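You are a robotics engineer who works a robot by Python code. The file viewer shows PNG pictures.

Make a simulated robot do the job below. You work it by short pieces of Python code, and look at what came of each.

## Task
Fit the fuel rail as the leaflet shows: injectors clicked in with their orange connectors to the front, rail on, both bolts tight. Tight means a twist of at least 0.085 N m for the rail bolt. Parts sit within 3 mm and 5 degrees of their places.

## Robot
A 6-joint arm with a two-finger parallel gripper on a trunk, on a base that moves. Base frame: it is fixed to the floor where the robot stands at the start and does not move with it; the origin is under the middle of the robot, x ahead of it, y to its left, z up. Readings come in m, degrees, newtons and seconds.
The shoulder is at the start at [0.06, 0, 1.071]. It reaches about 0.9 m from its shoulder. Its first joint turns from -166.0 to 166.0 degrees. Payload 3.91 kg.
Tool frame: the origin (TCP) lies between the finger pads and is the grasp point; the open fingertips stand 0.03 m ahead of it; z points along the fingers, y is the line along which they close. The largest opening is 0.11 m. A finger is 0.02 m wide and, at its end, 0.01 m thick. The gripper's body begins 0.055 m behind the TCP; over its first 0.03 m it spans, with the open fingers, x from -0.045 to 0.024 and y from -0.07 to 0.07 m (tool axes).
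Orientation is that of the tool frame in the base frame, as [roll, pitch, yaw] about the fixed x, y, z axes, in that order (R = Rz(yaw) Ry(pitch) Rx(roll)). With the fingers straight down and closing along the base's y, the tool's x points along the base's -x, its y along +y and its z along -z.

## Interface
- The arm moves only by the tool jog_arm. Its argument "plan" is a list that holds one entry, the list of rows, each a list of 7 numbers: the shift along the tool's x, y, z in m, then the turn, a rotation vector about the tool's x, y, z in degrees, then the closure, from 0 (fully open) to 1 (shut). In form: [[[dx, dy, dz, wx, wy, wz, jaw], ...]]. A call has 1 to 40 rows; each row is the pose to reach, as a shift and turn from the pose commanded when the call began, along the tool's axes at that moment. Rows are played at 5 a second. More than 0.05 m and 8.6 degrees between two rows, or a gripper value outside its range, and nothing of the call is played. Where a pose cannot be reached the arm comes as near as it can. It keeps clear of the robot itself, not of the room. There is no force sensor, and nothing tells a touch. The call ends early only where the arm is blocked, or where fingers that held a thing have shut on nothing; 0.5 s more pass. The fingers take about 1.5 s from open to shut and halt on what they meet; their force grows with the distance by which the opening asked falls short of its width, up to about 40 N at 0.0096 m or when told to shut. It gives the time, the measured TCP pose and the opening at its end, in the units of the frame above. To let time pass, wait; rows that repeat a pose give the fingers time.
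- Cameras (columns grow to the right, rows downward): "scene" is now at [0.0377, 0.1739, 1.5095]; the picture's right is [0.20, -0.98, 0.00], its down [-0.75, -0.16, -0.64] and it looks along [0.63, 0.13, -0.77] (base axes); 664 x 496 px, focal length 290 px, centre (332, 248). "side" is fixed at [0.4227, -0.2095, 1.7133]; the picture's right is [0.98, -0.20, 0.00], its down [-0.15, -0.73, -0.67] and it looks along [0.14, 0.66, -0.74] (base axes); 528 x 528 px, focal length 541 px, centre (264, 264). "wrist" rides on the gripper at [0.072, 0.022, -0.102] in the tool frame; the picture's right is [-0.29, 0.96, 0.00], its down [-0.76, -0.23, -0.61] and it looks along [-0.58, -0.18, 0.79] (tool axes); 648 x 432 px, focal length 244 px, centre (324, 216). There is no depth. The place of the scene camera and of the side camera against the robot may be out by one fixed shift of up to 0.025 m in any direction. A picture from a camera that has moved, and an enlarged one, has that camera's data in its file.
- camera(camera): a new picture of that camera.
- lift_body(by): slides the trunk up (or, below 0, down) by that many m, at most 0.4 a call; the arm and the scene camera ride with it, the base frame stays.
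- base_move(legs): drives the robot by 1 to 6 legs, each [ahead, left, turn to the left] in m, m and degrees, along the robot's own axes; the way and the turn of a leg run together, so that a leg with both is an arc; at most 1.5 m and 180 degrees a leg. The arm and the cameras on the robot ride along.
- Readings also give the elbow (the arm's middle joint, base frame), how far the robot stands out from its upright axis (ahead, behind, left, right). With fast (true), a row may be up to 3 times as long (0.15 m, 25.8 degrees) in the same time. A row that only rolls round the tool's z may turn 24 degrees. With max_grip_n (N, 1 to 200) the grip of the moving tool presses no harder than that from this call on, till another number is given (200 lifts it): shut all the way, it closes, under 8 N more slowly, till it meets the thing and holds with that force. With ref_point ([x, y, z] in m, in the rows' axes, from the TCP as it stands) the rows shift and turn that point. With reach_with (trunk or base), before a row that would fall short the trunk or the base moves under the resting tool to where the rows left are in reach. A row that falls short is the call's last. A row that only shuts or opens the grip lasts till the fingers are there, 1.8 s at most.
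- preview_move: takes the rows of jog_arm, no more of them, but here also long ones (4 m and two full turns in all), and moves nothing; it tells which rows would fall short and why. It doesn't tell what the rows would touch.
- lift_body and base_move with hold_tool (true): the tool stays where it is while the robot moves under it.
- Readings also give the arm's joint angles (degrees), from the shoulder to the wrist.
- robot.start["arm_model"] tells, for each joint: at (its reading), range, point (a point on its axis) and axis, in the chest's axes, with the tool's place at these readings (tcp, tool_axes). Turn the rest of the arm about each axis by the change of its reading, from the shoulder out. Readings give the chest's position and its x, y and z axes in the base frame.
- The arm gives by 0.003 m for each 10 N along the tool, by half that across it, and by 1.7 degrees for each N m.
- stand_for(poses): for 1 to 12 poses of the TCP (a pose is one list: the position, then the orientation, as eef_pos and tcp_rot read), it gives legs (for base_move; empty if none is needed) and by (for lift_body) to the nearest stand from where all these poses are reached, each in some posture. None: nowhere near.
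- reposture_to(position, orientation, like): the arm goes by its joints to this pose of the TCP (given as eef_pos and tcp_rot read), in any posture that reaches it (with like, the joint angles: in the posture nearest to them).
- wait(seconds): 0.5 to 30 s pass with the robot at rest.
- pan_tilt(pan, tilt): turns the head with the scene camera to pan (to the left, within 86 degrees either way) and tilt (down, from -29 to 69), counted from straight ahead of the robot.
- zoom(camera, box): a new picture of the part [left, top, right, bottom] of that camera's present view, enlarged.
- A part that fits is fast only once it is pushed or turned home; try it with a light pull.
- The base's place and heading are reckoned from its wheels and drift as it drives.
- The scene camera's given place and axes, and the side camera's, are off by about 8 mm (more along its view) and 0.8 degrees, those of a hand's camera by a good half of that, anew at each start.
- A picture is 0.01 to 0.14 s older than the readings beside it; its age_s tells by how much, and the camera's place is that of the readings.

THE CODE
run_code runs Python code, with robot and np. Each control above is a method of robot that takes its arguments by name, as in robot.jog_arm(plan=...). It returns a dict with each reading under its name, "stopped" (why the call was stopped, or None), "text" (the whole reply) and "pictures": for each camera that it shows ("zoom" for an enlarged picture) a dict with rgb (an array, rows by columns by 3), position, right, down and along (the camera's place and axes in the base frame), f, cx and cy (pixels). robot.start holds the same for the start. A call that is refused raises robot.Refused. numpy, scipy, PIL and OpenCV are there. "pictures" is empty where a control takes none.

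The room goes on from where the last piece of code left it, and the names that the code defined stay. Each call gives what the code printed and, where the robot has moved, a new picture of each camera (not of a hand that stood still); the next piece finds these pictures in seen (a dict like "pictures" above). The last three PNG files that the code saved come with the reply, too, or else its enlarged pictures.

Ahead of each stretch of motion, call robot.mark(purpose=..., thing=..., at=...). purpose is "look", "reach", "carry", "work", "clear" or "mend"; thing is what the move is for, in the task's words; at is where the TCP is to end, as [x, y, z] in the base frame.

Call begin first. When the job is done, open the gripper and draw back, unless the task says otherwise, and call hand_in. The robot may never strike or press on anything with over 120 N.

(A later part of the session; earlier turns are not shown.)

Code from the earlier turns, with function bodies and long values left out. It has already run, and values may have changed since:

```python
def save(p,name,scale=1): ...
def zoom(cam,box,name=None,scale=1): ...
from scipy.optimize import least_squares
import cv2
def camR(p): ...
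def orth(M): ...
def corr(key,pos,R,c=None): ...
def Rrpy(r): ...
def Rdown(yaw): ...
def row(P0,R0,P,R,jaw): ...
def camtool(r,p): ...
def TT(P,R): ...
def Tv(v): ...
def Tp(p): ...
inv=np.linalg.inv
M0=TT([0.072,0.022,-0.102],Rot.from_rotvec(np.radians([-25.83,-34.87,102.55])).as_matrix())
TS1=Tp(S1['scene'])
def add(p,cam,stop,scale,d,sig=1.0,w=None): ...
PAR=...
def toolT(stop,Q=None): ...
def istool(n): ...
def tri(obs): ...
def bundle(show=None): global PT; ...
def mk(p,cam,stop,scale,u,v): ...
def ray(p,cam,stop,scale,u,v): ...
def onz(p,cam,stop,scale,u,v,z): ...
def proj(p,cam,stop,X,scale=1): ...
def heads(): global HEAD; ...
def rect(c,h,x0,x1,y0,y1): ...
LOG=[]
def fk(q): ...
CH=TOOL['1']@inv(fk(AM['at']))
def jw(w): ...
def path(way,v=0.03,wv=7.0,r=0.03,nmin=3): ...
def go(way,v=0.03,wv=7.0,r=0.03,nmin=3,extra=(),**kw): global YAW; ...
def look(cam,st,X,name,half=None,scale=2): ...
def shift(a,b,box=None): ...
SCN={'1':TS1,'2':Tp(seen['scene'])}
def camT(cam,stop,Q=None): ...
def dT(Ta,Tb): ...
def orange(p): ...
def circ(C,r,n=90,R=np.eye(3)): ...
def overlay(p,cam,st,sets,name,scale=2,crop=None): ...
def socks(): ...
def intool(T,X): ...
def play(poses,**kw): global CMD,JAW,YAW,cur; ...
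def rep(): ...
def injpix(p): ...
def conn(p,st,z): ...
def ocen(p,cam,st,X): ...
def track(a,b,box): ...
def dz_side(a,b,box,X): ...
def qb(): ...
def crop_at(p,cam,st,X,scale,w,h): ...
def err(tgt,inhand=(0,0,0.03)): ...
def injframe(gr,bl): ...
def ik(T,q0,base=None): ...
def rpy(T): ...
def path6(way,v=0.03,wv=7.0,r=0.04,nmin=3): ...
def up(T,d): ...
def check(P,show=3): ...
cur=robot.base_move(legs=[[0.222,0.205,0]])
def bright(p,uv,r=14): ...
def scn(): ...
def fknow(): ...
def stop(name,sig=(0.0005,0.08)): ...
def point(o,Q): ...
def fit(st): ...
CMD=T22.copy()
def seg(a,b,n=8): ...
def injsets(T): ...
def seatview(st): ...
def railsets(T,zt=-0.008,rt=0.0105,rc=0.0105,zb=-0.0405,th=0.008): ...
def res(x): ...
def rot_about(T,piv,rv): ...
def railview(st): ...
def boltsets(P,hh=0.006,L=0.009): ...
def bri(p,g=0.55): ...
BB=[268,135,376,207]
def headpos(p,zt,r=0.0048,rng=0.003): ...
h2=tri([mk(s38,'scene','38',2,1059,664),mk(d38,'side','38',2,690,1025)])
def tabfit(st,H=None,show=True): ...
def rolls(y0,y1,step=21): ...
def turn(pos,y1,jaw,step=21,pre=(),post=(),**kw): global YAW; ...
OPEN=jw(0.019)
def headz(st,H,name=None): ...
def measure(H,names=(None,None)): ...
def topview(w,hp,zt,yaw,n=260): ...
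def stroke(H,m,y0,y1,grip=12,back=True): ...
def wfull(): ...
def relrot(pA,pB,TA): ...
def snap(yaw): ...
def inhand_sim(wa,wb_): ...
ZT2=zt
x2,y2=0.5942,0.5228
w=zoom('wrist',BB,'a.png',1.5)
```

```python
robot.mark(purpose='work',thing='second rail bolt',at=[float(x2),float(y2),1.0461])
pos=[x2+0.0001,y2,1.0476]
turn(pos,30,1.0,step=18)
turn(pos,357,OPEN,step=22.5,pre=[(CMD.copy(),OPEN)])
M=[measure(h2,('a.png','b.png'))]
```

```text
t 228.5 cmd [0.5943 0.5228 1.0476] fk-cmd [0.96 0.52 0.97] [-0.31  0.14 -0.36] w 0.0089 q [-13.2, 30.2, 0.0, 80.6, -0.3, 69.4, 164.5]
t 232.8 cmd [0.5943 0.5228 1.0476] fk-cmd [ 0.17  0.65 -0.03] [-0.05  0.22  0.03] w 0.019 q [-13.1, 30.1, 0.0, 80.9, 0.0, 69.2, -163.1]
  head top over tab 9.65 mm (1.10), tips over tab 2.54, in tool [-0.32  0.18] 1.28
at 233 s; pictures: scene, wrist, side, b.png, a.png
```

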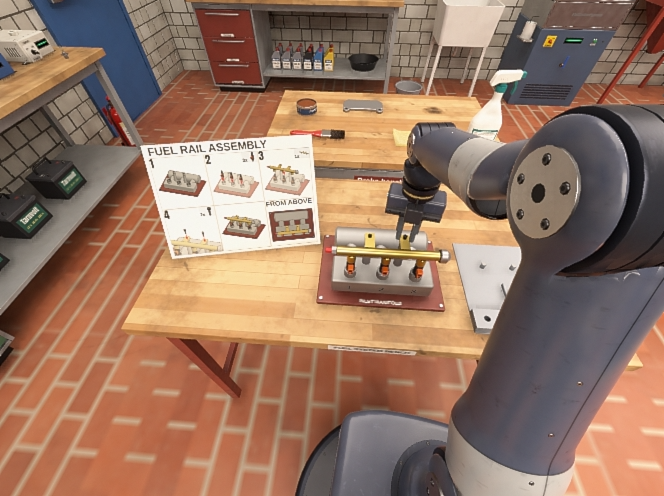

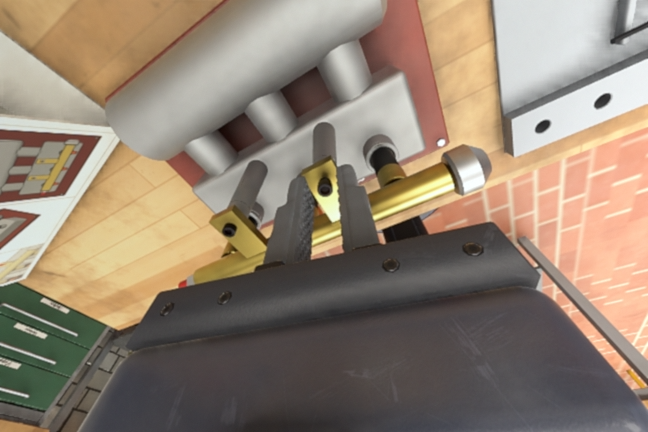

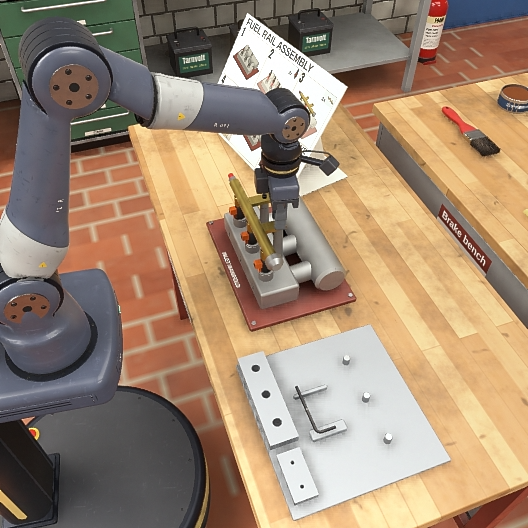

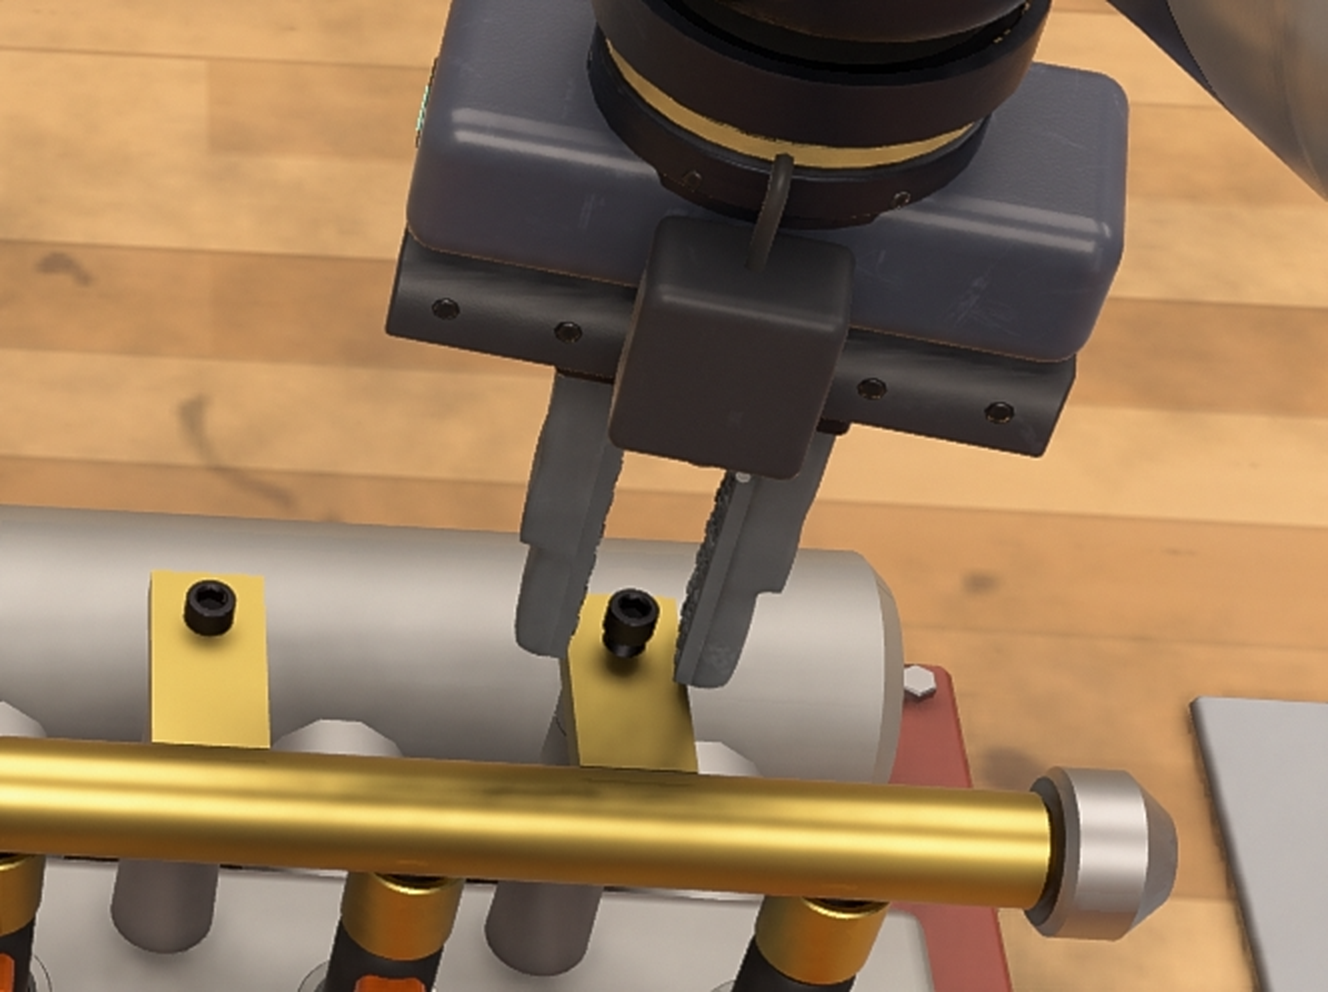

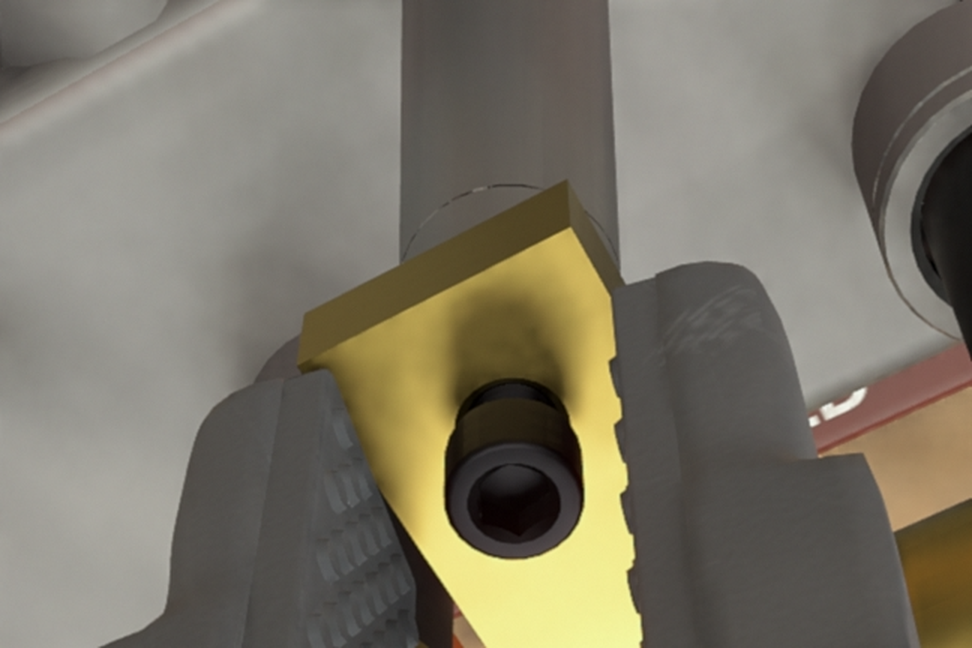

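```python
for i in range(4):
    stroke(h2,M[-1],357,30)
    M.append(measure(h2,('a.png','b.png')))
    d=(M[-2]['hz']-M[-1]['hz'])*1000
    if d<0.6 or np.abs(M[-1]['hp']).max()>0.002: print('check',d);break
```

```text
t 237.9 cmd [0.5941 0.5227 1.0486] fk-cmd [ 0.34  0.39 -0.52] [-0.24 -0.13  0.04] w 0.0088 q [-13.2, 29.9, 0.0, 81.1, -0.3, 68.9, 164.1]
t 242.1 cmd [0.5941 0.5227 1.0486] fk-cmd [0.53 0.6  0.87] [-0.32  0.15  0.04] w 0.0188 q [-13.2, 30.0, 0.0, 80.7, -0.3, 69.5, -162.9]
  head top over tab 8.65 mm (1.11), tips over tab 4.42, in tool [0.14 0.18] 1.29
t 247.5 cmd [0.5942 0.5226 1.0476] fk-cmd [0.96 0.01 0.24] [-0.08 -0.09 -0.13] w 0.009 q [-13.0, 30.0, 0.0, 81.0, -0.1, 68.9, 164.0]
t 251.8 cmd [0.5942 0.5226 1.0476] fk-cmd [ 0.73  1.13 -0.26] [-0.23  0.17  0.2 ] w 0.019 q [-13.2, 30.2, 0.0, 80.8, -0.2, 69.2, -163.1]
  head top over tab 7.75 mm (1.14), tips over tab 2.29, in tool [-0.16  0.  ] 1.27
t 257.0 cmd [0.5941 0.5226 1.0467] fk-cmd [ 0.68  0.17 -0.23] [ 0.1   0.06 -0.11] w 0.0091 q [-13.0, 30.1, 0.0, 81.1, 0.1, 68.8, 163.9]
t 261.3 cmd [0.5941 0.5226 1.0467] fk-cmd [ 1.56  0.48 -0.42] [-0.16 -0.12  0.11] w 0.0191 q [-13.1, 30.2, 0.0, 81.0, -0.2, 68.7, -163.1]
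  head top over tab 6.85 mm (1.13), tips over tab 1.23, in tool [-0.96 -0.5 ] 1.28
t 266.7 cmd [0.5935 0.5229 1.046 ] fk-cmd [ 0.81  0.46 -0.47] [-0.15 -0.12  0.11] w 0.009 q [-13.2, 30.1, 0.0, 81.3, -0.2, 68.5, 164.0]
t 270.9 cmd [0.5935 0.5229 1.046 ] fk-cmd [0.59 0.94 0.5 ] [-0.12  0.1  -0.03] w 0.0189 q [-13.2, 30.1, 0.0, 81.1, -0.1, 68.9, -162.9]
  head top over tab 6.05 mm (1.12), tips over tab 1.50, in tool [0.33 0.91] 1.27
at 271 s; pictures: scene, wrist, side, b.png, a.png
```

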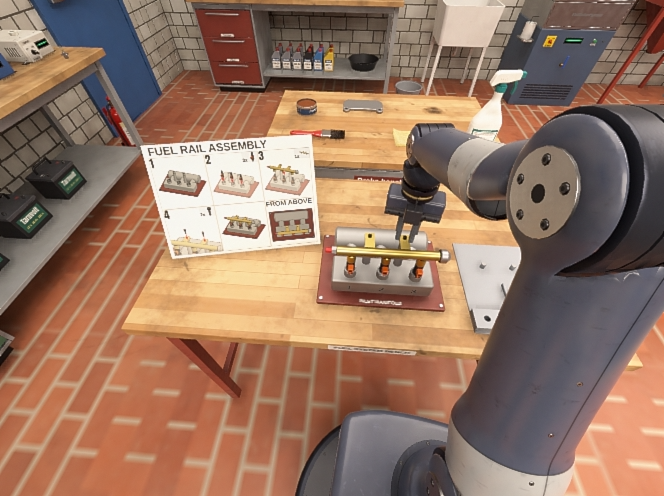

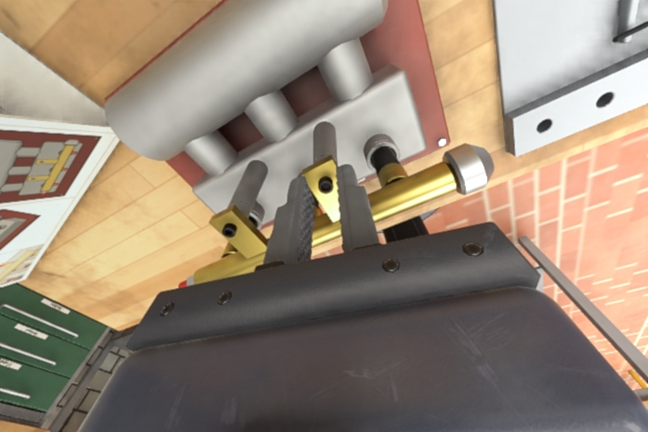

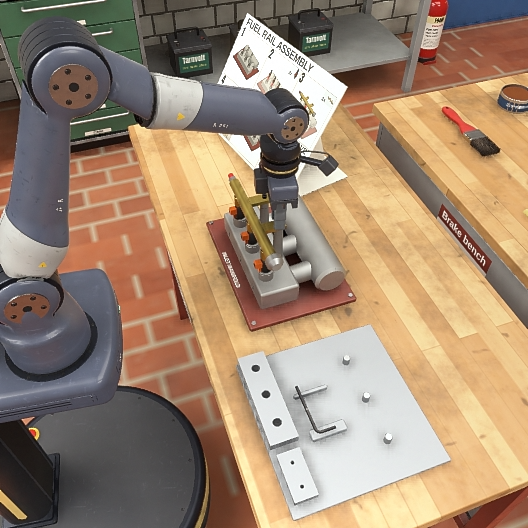

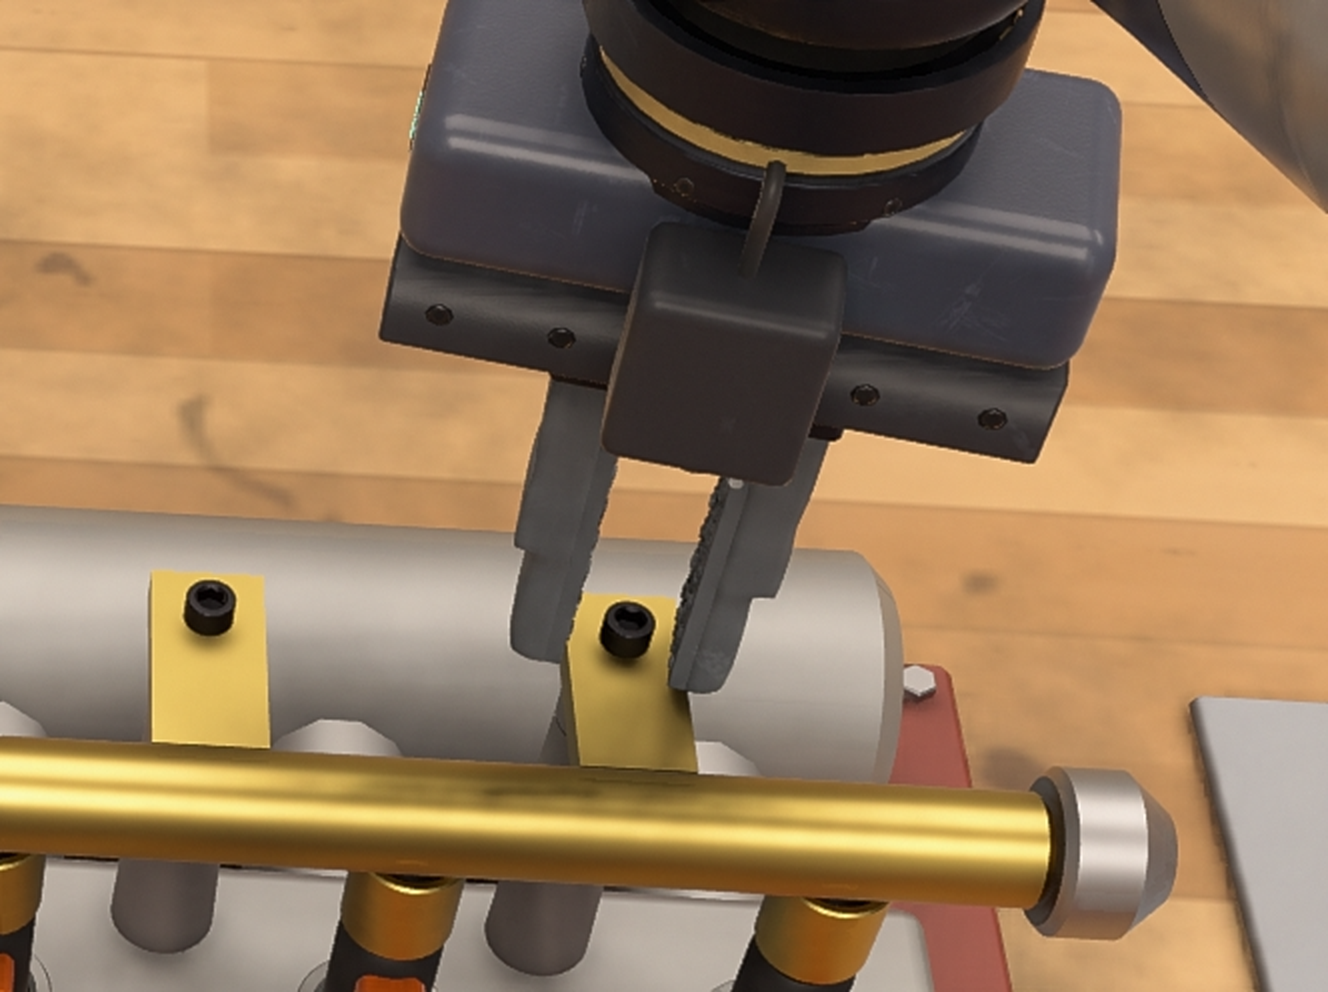

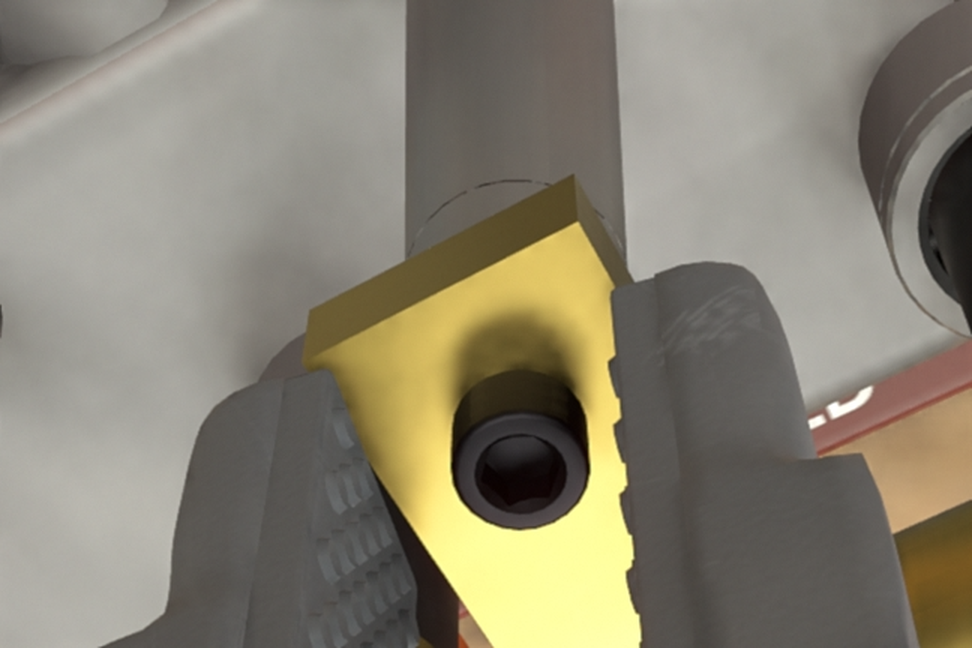

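```python
m=M[-1];V=[];snap(357)
pos=[0.5939,0.5225,1.0462];T0=TT(pos,Rdown(357))
ys=list(np.linspace(357,187,11)[1:])+[175,165,155,146,138,132,127]
play([(T0,OPEN),(T0,1.0)]+[(TT(pos,Rdown(y_)),1.0) for y_ in ys],max_grip_n=200);YAW=127
snap(127)
from PIL import Image
Image.fromarray(np.hstack(V).astype(np.uint8)).save('a.png')
w=zoom('wrist',BB,'b.png',1.5)
```

```text
in tool [0.3322 0.9054]
t 275.3 cmd [0.5939 0.5225 1.0462] fk-cmd [ 0.86  0.48 -0.23] [-0.16 -0.11  0.31] w 0.0083 q [-13.1, 30.1, 0.0, 81.2, -0.2, 68.6, 66.7]
  in tool [0.1167 0.    ]
at 275 s; pictures: scene, wrist, side, a.png, b.png
```

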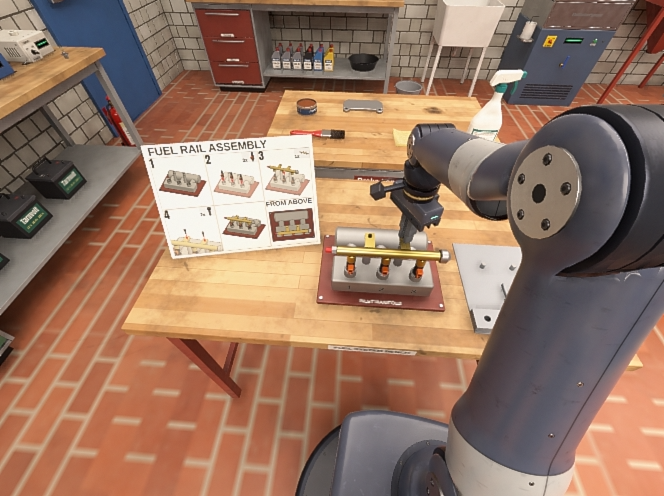

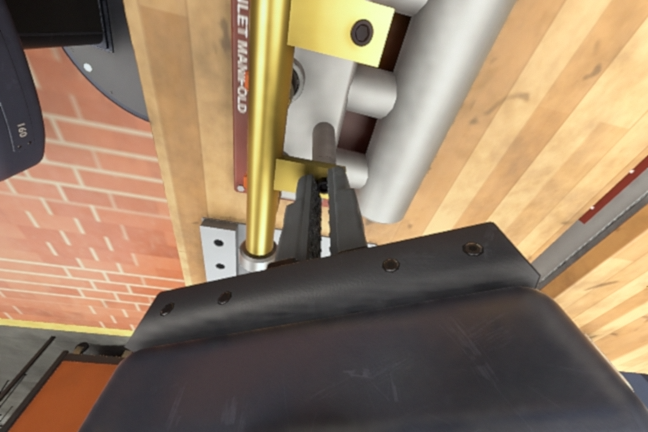

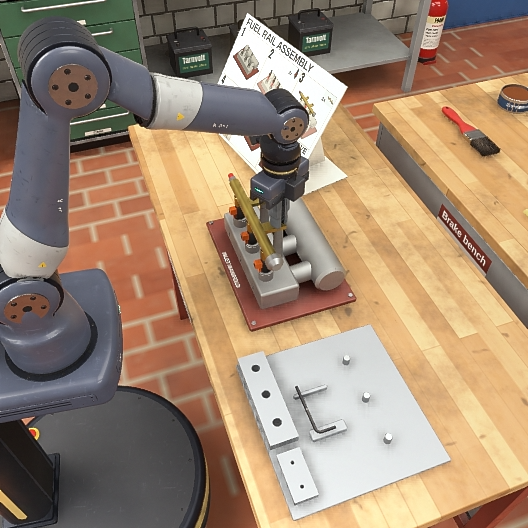

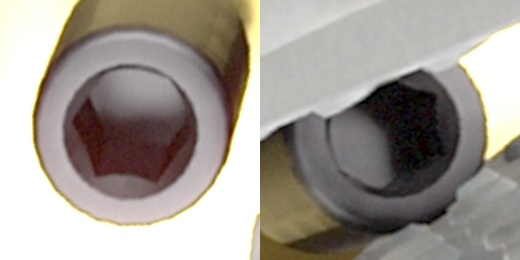

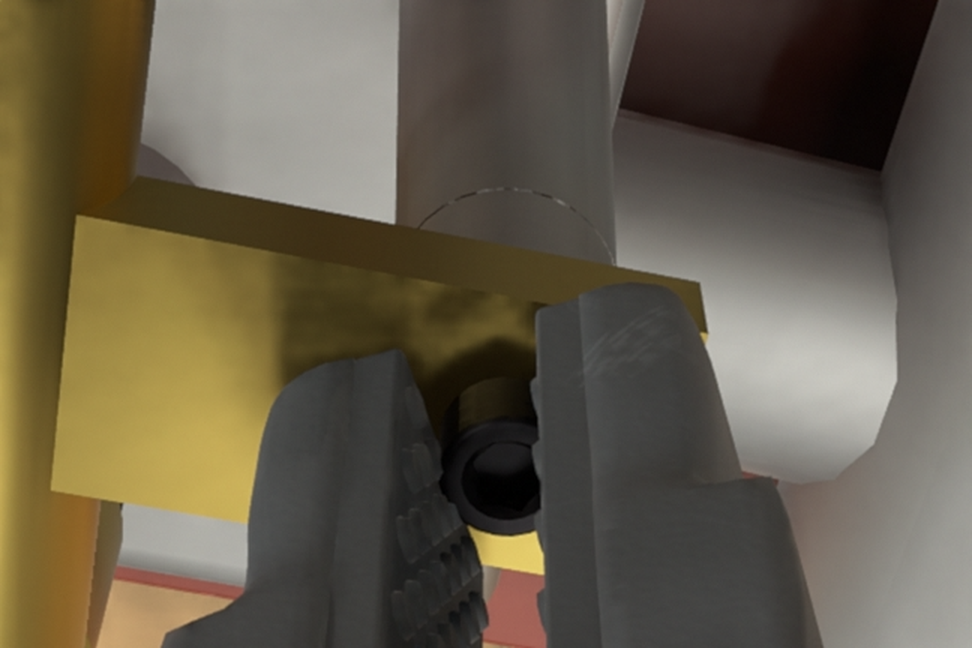

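```python
turn(pos,92,1.0,step=5)
snap(92)
Image.fromarray(np.hstack(V).astype(np.uint8)).resize((1560,520),Image.LANCZOS).save('a.png')
w=zoom('wrist',BB,'b.png',1.5)
print(cur['joint angles'])
```

```text
t 277.3 cmd [0.5939 0.5225 1.0462] fk-cmd [ 1.18  0.14 -0.11] [ 0.05 -0.17  0.13] w 0.0088 q [-13.0, 30.1, 0.0, 81.2, 0.0, 68.5, 101.7]
  in tool [-0.1475  0.    ]
[-13.0, 30.1, 0.0, 81.2, 0.0, 68.5, 101.7]
at 277 s; pictures: scene, wrist, side, a.png, b.png
```

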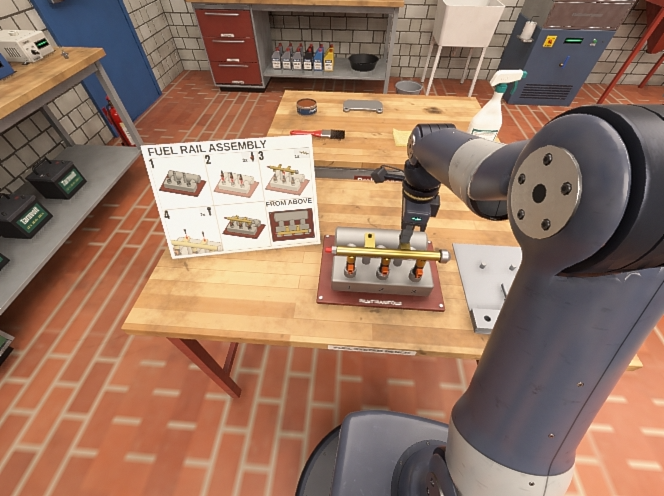

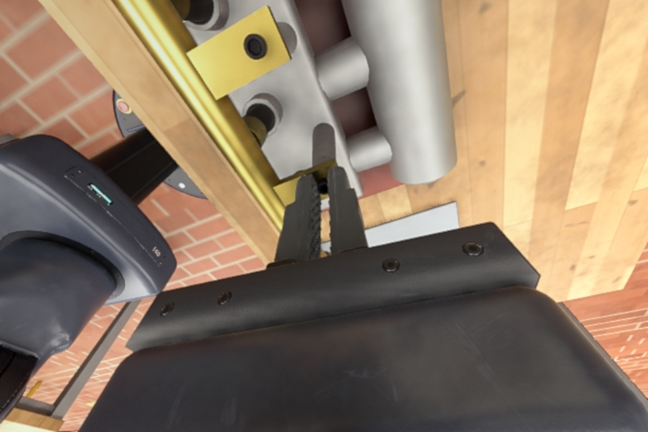

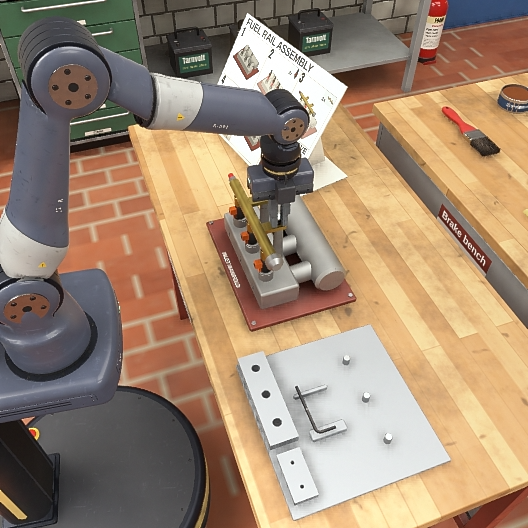

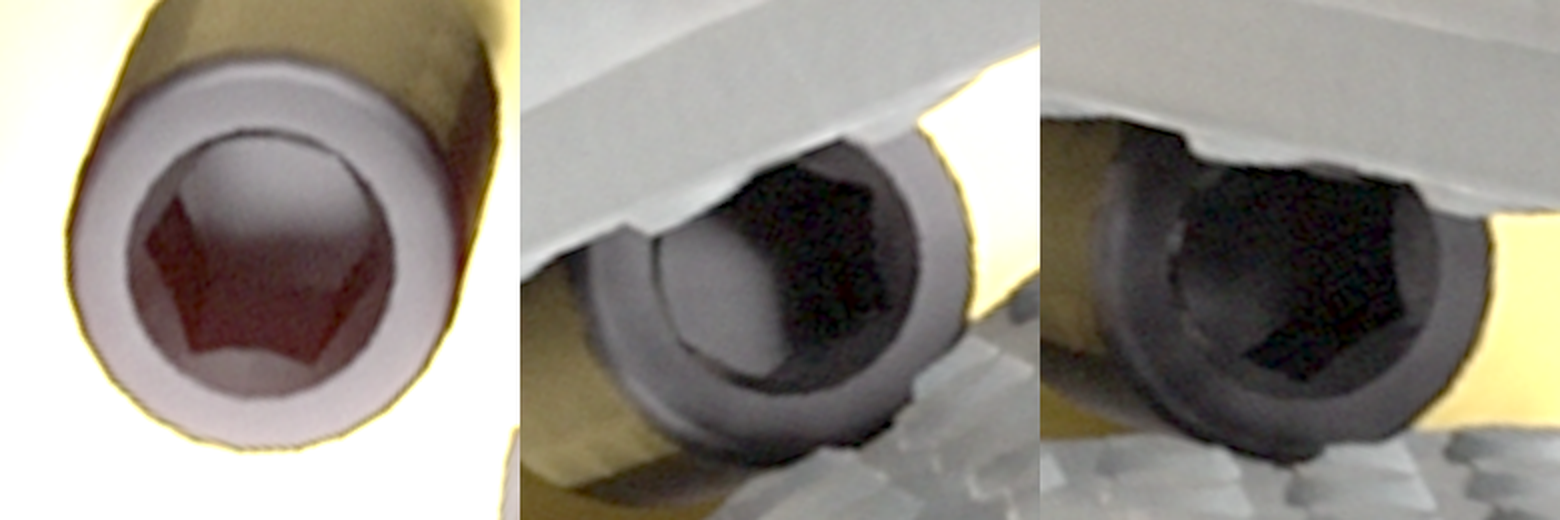

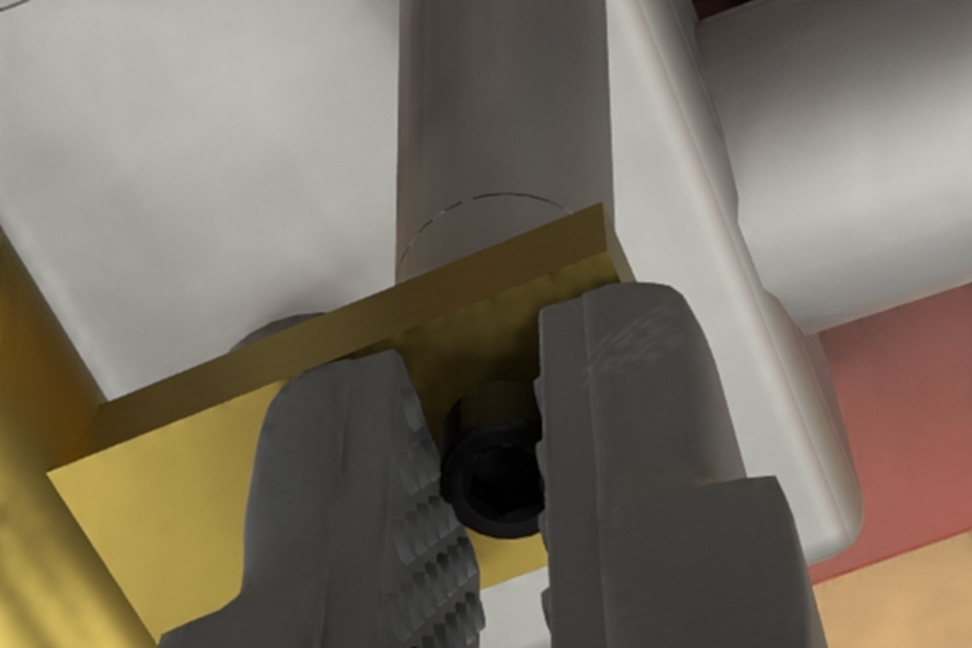

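```python
stop('71');pA=wfull();qA=cur['joint angles']
robot.mark(purpose='clear',thing='second rail bolt',at=[0.50,0.43,1.16])
play([(CMD.copy(),OPEN)])
pB=wfull();print(relrot(pA,pB,toolT('71')),qA,cur['joint angles'])
snap(92)
Image.fromarray(np.hstack(V).astype(np.uint8)).resize((1664,416),Image.LANCZOS).save('a.png')
stop('72');look('side','72',h2+[0,0,0.012],'c.png',half=35,scale=1.5)
```

```text
t 277.8 cmd [0.5939 0.5225 1.0462] fk-cmd [ 0.8   0.6  -0.23] [-0.06 -0.09  0.07] w 0.0185 q [-13.1, 30.1, 0.0, 81.2, -0.1, 68.6, 101.9]
(array([ 0.13, -0.02, -0.16]), array([-0.007, -0.093,  0.151]), 0.489, 284) [-13.0, 30.1, 0.0, 81.2, 0.0, 68.5, 101.7] [-13.1, 30.1, 0.0, 81.2, -0.1, 68.6, 101.9]
  in tool [-0.4908 -0.2321]
at 278 s; pictures: scene, wrist, side, a.png, c.png
```

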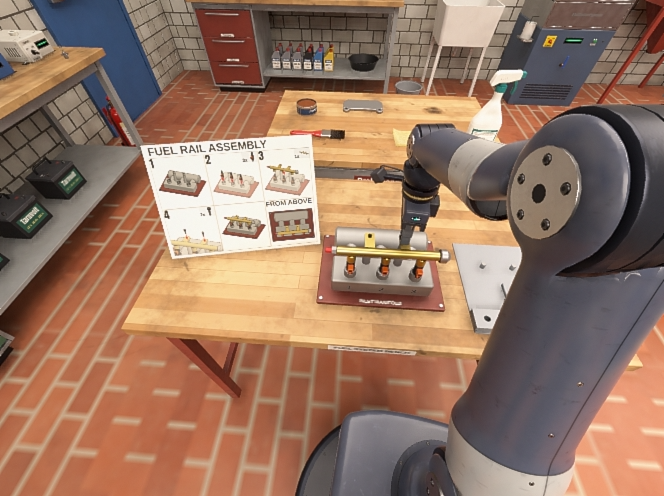

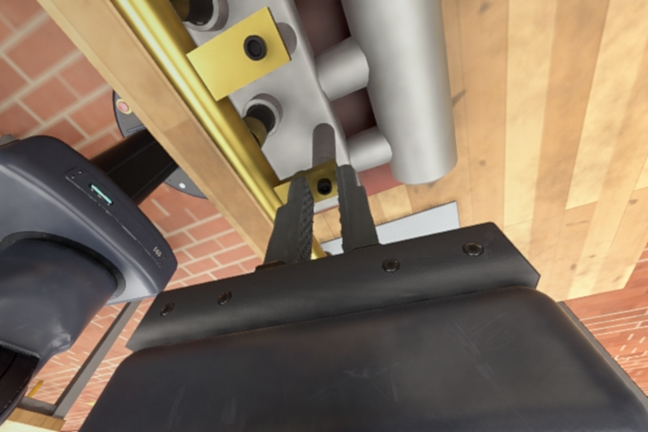

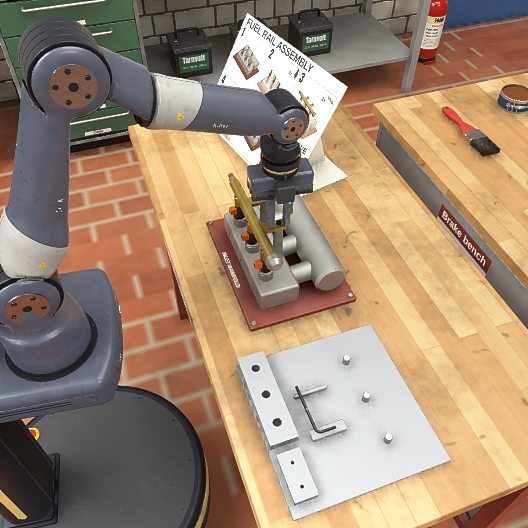

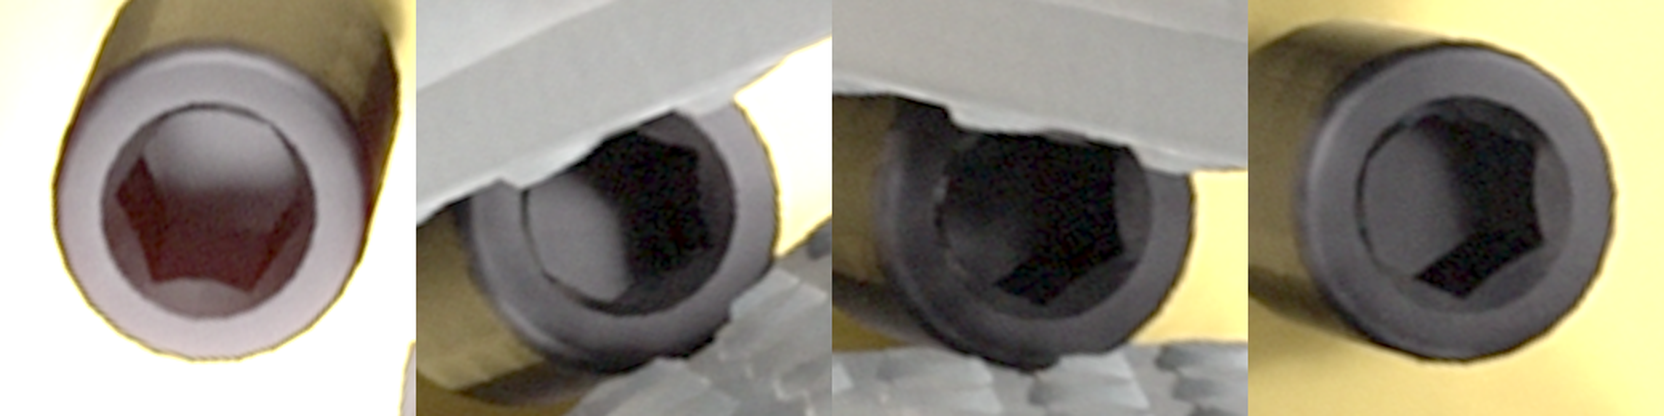

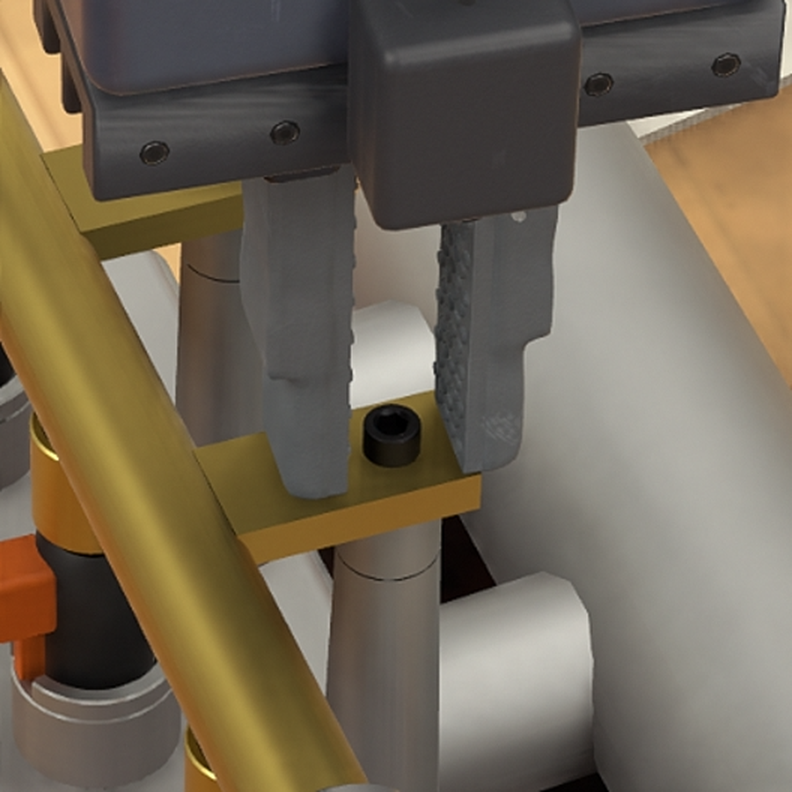

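```python
def relrot2(pA,pB,TA):
    gA,gB=[cv2.GaussianBlur(cv2.cvtColor(np.asarray(p['rgb']).astype(np.uint8),cv2.COLOR_RGB2GRAY),(0,0),0.8) for p in(pA,pB)]
    gB=np.clip(gB.astype(float)*gA.mean()/gB.mean(),0,255).astype(np.uint8)
    mask=np.full(gA.shape,255,np.uint8);cv2.fillPoly(mask,[np.array([(60,432),(140,275),(235,250),(270,150),(380,140),(400,225),(505,205),(570,285),(648,370),(648,432)])],0)
    cv2.fillPoly(mask,[np.array([(0,120),(60,120),(100,140),(160,115),(200,175),(160,215),(195,270),(140,320),(60,400),(0,420)])],0)
    pts=cv2.goodFeaturesToTrack(gA,600,0.004,5,mask=mask);nx,ok,_=cv2.calcOpticalFlowPyrLK(gA,gB,pts,None,winSize=(15,15),maxLevel=1,criteria=(3,50,1e-4))
    a,b_=pts[ok[:,0]>0,0]+.5,nx[ok[:,0]>0,0]+.5
    Tm=M0@Tv(PAR['mount']);Tc=TA@Tm;d=np.c_[(a[:,0]-pA['cx'])/pA['f'],(a[:,1]-pA['cy'])/pA['f'],np.ones(len(a))]@Tc[:3,:3].T
    on=lambda z:Tc[:3,3]+d*((z-Tc[2,3])/np.minimum(d[:,2],-0.1))[:,None]
    X=on(0.86);inp=lambda P:np.array([cv2.pointPolygonTest(np.array(P,np.float32),(float(u),float(v)),False)>0 for u,v in a])
    fl=inp([(0,0),(30,0),(265,245),(0,432)])|inp([(648,285),(560,300),(648,432)]);X[fl]=on(0.05)[fl]
    mf=inp([(130,0),(460,0),(465,190),(290,240)]);X[mf]=on(0.93)[mf]
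    tb=inp([(180,50),(270,0),(298,62),(215,105)]);X[tb]=on(1.016)[tb]
    Xt=(X-TA[:3,3])@TA[:3,:3]
    def res(x):
        T=Tv(x)@Tm;q=(Xt-T[:3,3])@T[:3,:3];return (np.c_[q[:,0]/q[:,2]*pA['f']+pA['cx'],q[:,1]/q[:,2]*pA['f']+pA['cy']]-b_).ravel()
    r=least_squares(res,np.zeros(6),x_scale=0.001,loss='cauchy',f_scale=0.08)
    return np.round(r.x[:3]*1000,2),np.round(np.degrees(r.x[3:]),3),round(float(np.median(abs(r.fun))),3),len(a)
print(relrot2(pA,pB,toolT('71')))
for i in range(2): print(relrot2(pA,wfull(),toolT('71')))
```

```text
(array([0.41, 0.  , 0.15]), array([-0.007, -0.122,  0.145]), 0.127, 411)
(array([0.42, 0.  , 0.17]), array([-0.005, -0.122,  0.143]), 0.098, 419)
(array([0.42, 0.  , 0.19]), array([-0.004, -0.123,  0.141]), 0.114, 419)
at 278 s; pictures: none, as the robot has not moved
```

```python
print([k for k in cur.keys()])
kw=[k for k in cur if 'open' in k or 'width' in k or 'grip' in k];print(kw)
for c_,r_ in LOG[-36:]:
    TT_=SCN['66']@inv(TS1)@CH@fk(r_['joint angles']);dR=TT_[:3,:3]@c_[:3,:3].T
    print(np.round(c_[:3,3],4),round(np.degrees(np.arctan2(c_[1,0],c_[0,0]))%360),np.round((TT_[:3,3]-c_[:3,3])*1000,2),round(np.degrees(dR[1,0]),2),[r_[k] for k in kw],r_['tcp_rot'])
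p=zoom('scene',[140,130,325,265],'a.png',2)
p=zoom('scene',[160,195,250,262],'b.png',2)
```

```text
['stopped', 'text', 't', 'eef_pos', 'tcp_rot', 'width', 'joint angles', 'elbow', "joints allow a turn about the tool's z of", 'trunk travel left (down, up)', 'robot x, y, heading', 'stands out', 'chest position', 'chest axes', 'head pan, tilt', 'pictures']
['width']
[0.5818 0.6013 1.0468] 40 [ 0.84  1.11 -0.12] -0.13 [0.0084] [179.9, 0.1, 39.9]
[0.5818 0.6013 1.0468] 7 [ 0.51  0.21 -0.89] 0.24 [0.0186] [179.7, -0.3, 7.3]
[0.5821 0.6014 1.0461] 40 [ 0.75  0.53 -0.24] 0.04 [0.0086] [-179.9, 0.1, 39.9]
[0.5821 0.6014 1.0461] 7 [-0.09  0.87  0.59] -0.03 [0.0187] [-180.0, 0.1, 7.0]
[0.5821 0.6014 1.0461] 7 [0.09 1.11 0.34] 0.14 [0.0089] [-180.0, -0.1, 7.1]
[0.5821 0.6014 1.0461] 347 [0.44 0.34 0.34] 0.04 [0.0083] [-180.0, -0.1, -12.7]
[0.5821 0.6014 1.0461] 317 [0.66 1.29 0.05] -0.16 [0.0083] [-180.0, 0.0, -43.1]
[0.5821 0.6014 1.0461] 272 [0.53 0.62 0.05] -0.3 [0.0083] [-179.9, 0.0, -88.1]
[0.5821 0.6014 1.0461] 227 [ 1.04  0.82 -0.18] -0.1 [0.0083] [-179.9, 0.3, -133.1]
[0.5821 0.6014 1.0461] 182 [1.   0.11 0.05] 0.07 [0.0083] [-179.9, 0.1, -177.9]
[0.5821 0.6014 1.0461] 137 [0.59 0.73 0.58] 0.2 [0.0086] [-179.9, 0.0, 137.3]
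[0.5821 0.6014 1.0461] 137 [0.4  0.28 0.58] 0.23 [0.0193] [-179.8, 0.0, 137.3]
[0.5821 0.6014 1.0461] 102 [0.62 0.07 0.05] 0.27 [0.0084] [-179.9, 0.1, 102.4]
[0.5821 0.6014 1.0461] 102 [0.62 0.07 0.05] 0.07 [0.0187] [-180.0, 0.0, 102.2]
[0.5393 0.0793 0.926 ] 225 [1.13 3.19 0.34] -0.06 [0.0217] [-179.9, -0.1, -135.0]
[0.5394 0.0793 0.9145] 225 [1.39 1.71 0.22] -0.06 [0.0187] [-180.0, -0.1, -135.0]
[0.5389 0.079  0.9151] 225 [1.64 1.75 0.07] -0.01 [0.009] [-179.9, 0.0, -135.1]
[0.5389 0.079  0.937 ] 225 [1.52 1.08 0.23] -0.06 [0.009] [-179.9, 0.0, -135.1]
[0.5944 0.5225 1.07  ] 357 [ 1.4  -1.02 -0.47] -0.2 [0.009] [179.9, 0.1, -3.1]
[0.5942 0.5236 1.0645] 357 [ 0.15  0.82 -0.62] -0.2 [0.009] [179.8, 0.2, -3.0]
[0.5946 0.5226 1.064 ] 357 [ 1.68 -0.18 -0.11] -0.2 [0.009] [179.9, 0.1, -3.1]
[0.5941 0.5227 1.06  ] 357 [0.37 0.11 0.13] -0.2 [0.009] [179.8, 0.2, -3.0]
[0.5942 0.5228 1.0474] 357 [0.88 0.65 1.52] -0.16 [0.009] [179.8, 0.1, -3.0]
[0.5943 0.5228 1.0476] 30 [1.15 0.76 0.77] -0.36 [0.0089] [179.8, 0.4, 29.7]
[0.5943 0.5228 1.0476] 357 [ 0.09  0.68 -0.01] 0.03 [0.019] [179.9, 0.3, -2.9]
[0.5941 0.5227 1.0486] 30 [ 0.21  0.58 -0.45] 0.04 [0.0088] [179.7, 0.0, 30.0]
[0.5941 0.5227 1.0486] 357 [0.53 0.63 0.87] 0.04 [0.0188] [179.8, 0.1, -3.0]
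[0.5942 0.5226 1.0476] 30 [ 0.91 -0.08  0.28] -0.13 [0.009] [-180.0, 0.0, 30.0]
[0.5942 0.5226 1.0476] 357 [ 0.74  1.16 -0.27] 0.21 [0.019] [179.7, 0.3, -2.8]
[0.5941 0.5226 1.0467] 30 [ 0.56  0.49 -0.15] -0.1 [0.0091] [-180.0, 0.0, 30.0]
[0.5941 0.5226 1.0467] 357 [ 1.56  0.51 -0.42] 0.11 [0.0191] [179.9, 0.0, -2.7]
[0.5935 0.5229 1.046 ] 30 [ 0.81  0.71 -0.55] 0.11 [0.009] [179.7, 0.0, 30.1]
[0.5935 0.5229 1.046 ] 357 [0.6  0.98 0.5 ] -0.03 [0.0189] [179.9, 0.2, -2.9]
[0.5939 0.5225 1.0462] 127 [ 0.8   0.31 -0.2 ] 0.31 [0.0083] [-179.9, 0.2, 127.4]
[0.5939 0.5225 1.0462] 92 [ 1.19  0.32 -0.2 ] 0.13 [0.0088] [180.0, 0.1, 92.1]
[0.5939 0.5225 1.0462] 92 [ 0.73  0.69 -0.2 ] 0.07 [0.0185] [179.9, 0.2, 92.1]
at 278 s; pictures: a.png, b.png
```

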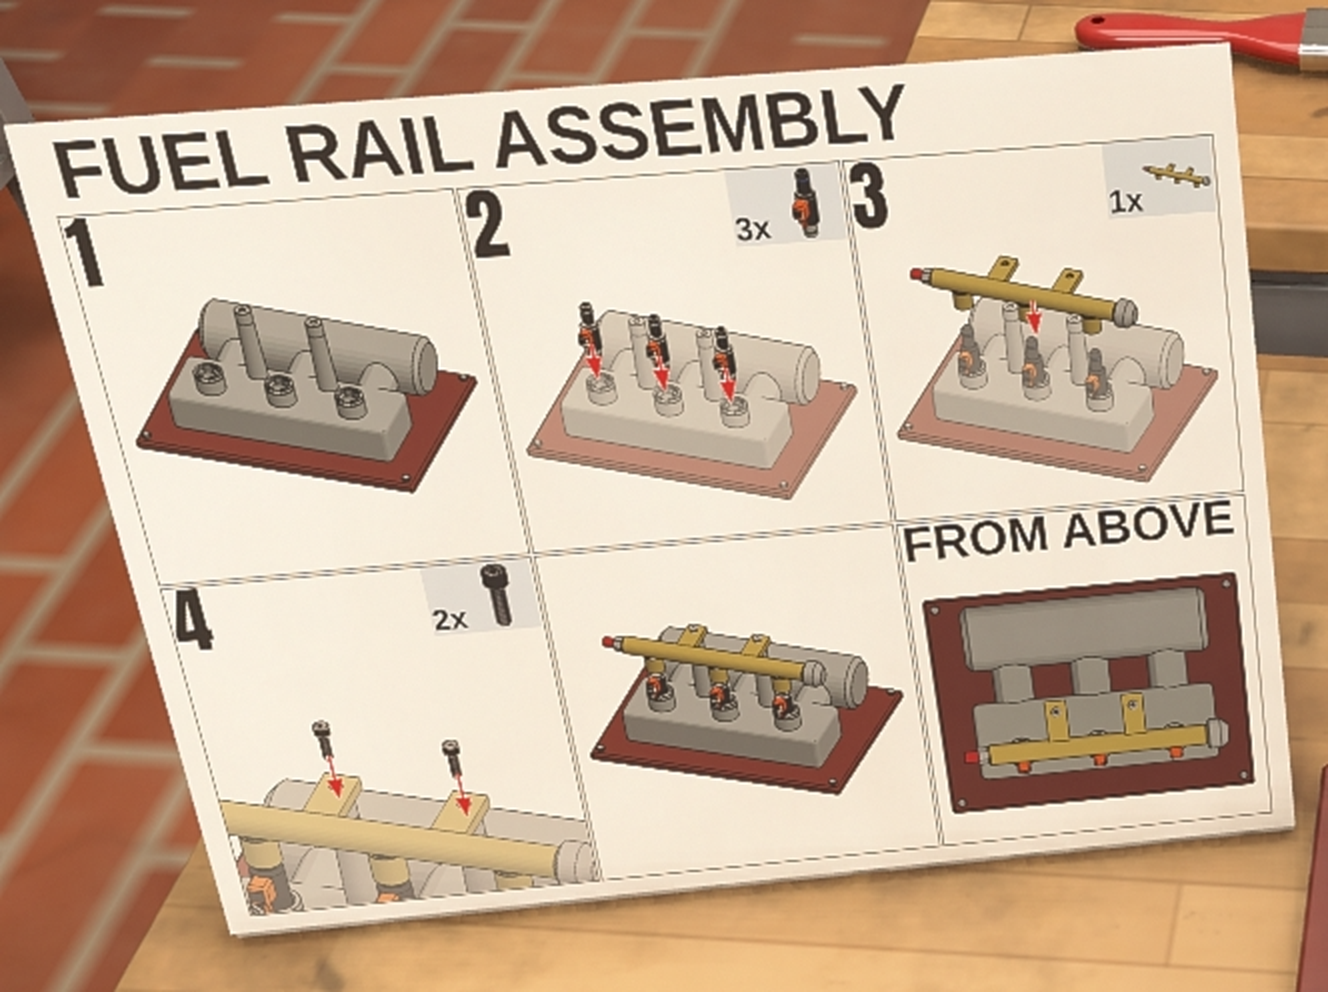

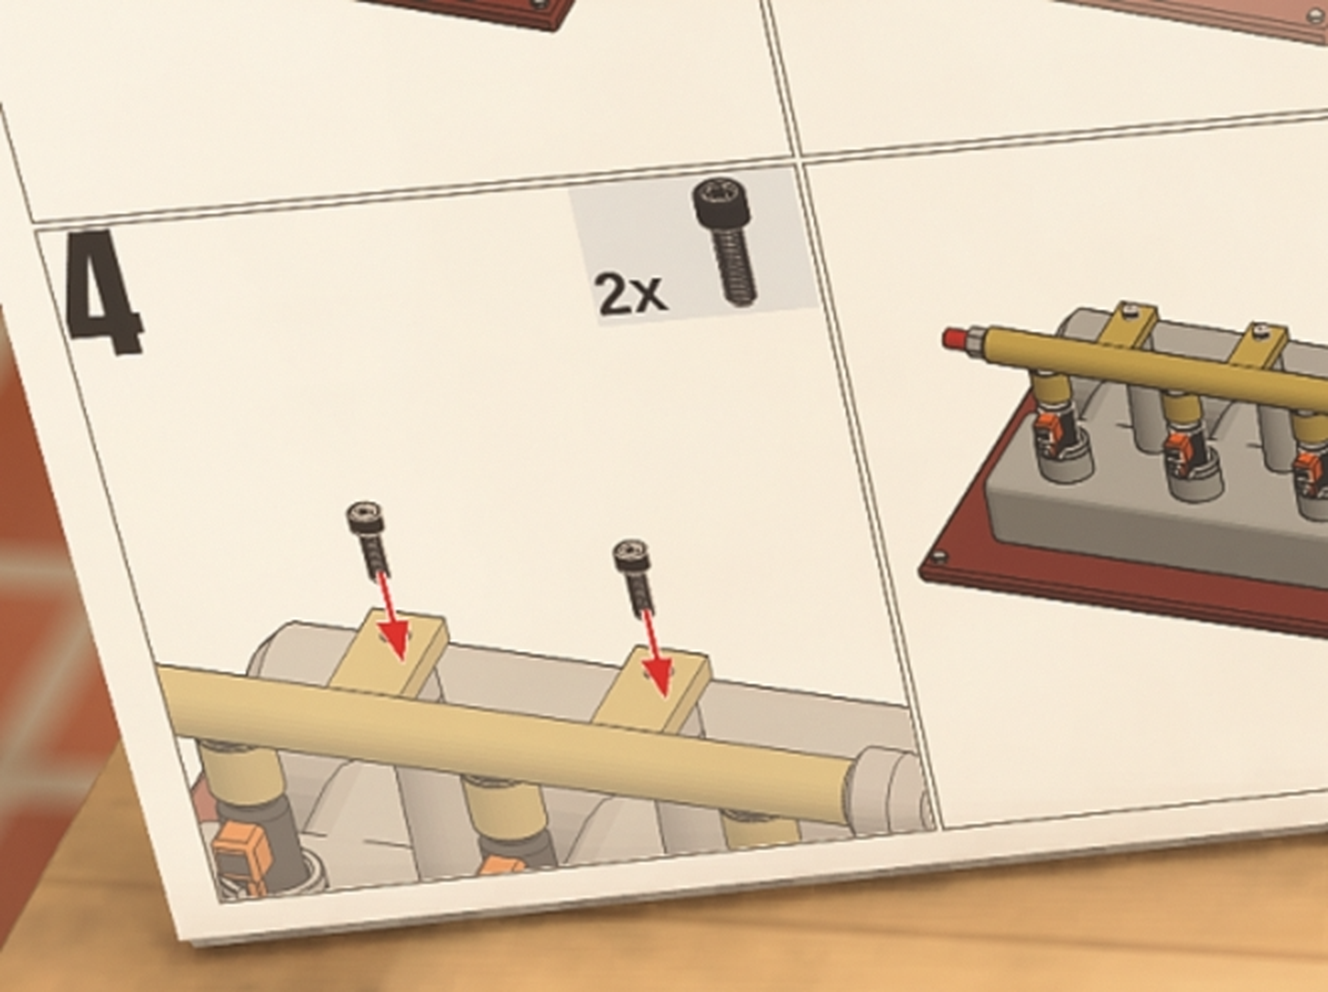

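```python
robot.mark(purpose='work',thing='second rail bolt',at=[float(v) for v in pos])
turn(pos,72,1.0,step=4,pre=[(CMD.copy(),1.0)],max_grip_n=200)
stop('73');pA=wfull();qA=cur['joint angles']
robot.mark(purpose='clear',thing='second rail bolt',at=[0.50,0.43,1.16])
play([(CMD.copy(),OPEN)])
pB=wfull();print(relrot(pA,pB,toolT('73')),qA,cur['joint angles'])
snap(72)
Image.fromarray(np.hstack(V[-2:]).astype(np.uint8)).resize((1200,600),Image.LANCZOS).save('a.png')
```

```text
t 279.9 cmd [0.5939 0.5225 1.0462] fk-cmd [ 1.01  1.31 -0.27] [-0.24  0.18  0.41] w 0.0082 q [-13.2, 30.3, 0.0, 80.9, -0.2, 69.0, 121.7]
t 280.4 cmd [0.5939 0.5225 1.0462] fk-cmd [0.81 0.33 0.31] [-0.18 -0.02  0.01] w 0.0191 q [-13.1, 30.1, 0.0, 81.1, -0.2, 68.8, 122.0]
(array([-0.73,  0.18, -0.45]), array([-0.147,  0.08 ,  0.418]), 0.262, 303) [-13.2, 30.3, 0.0, 80.9, -0.2, 69.0, 121.7] [-13.1, 30.1, 0.0, 81.1, -0.2, 68.8, 122.0]
  in tool [ 0.2259 -0.2   ]
at 280 s; pictures: scene, wrist, side, a.png
```

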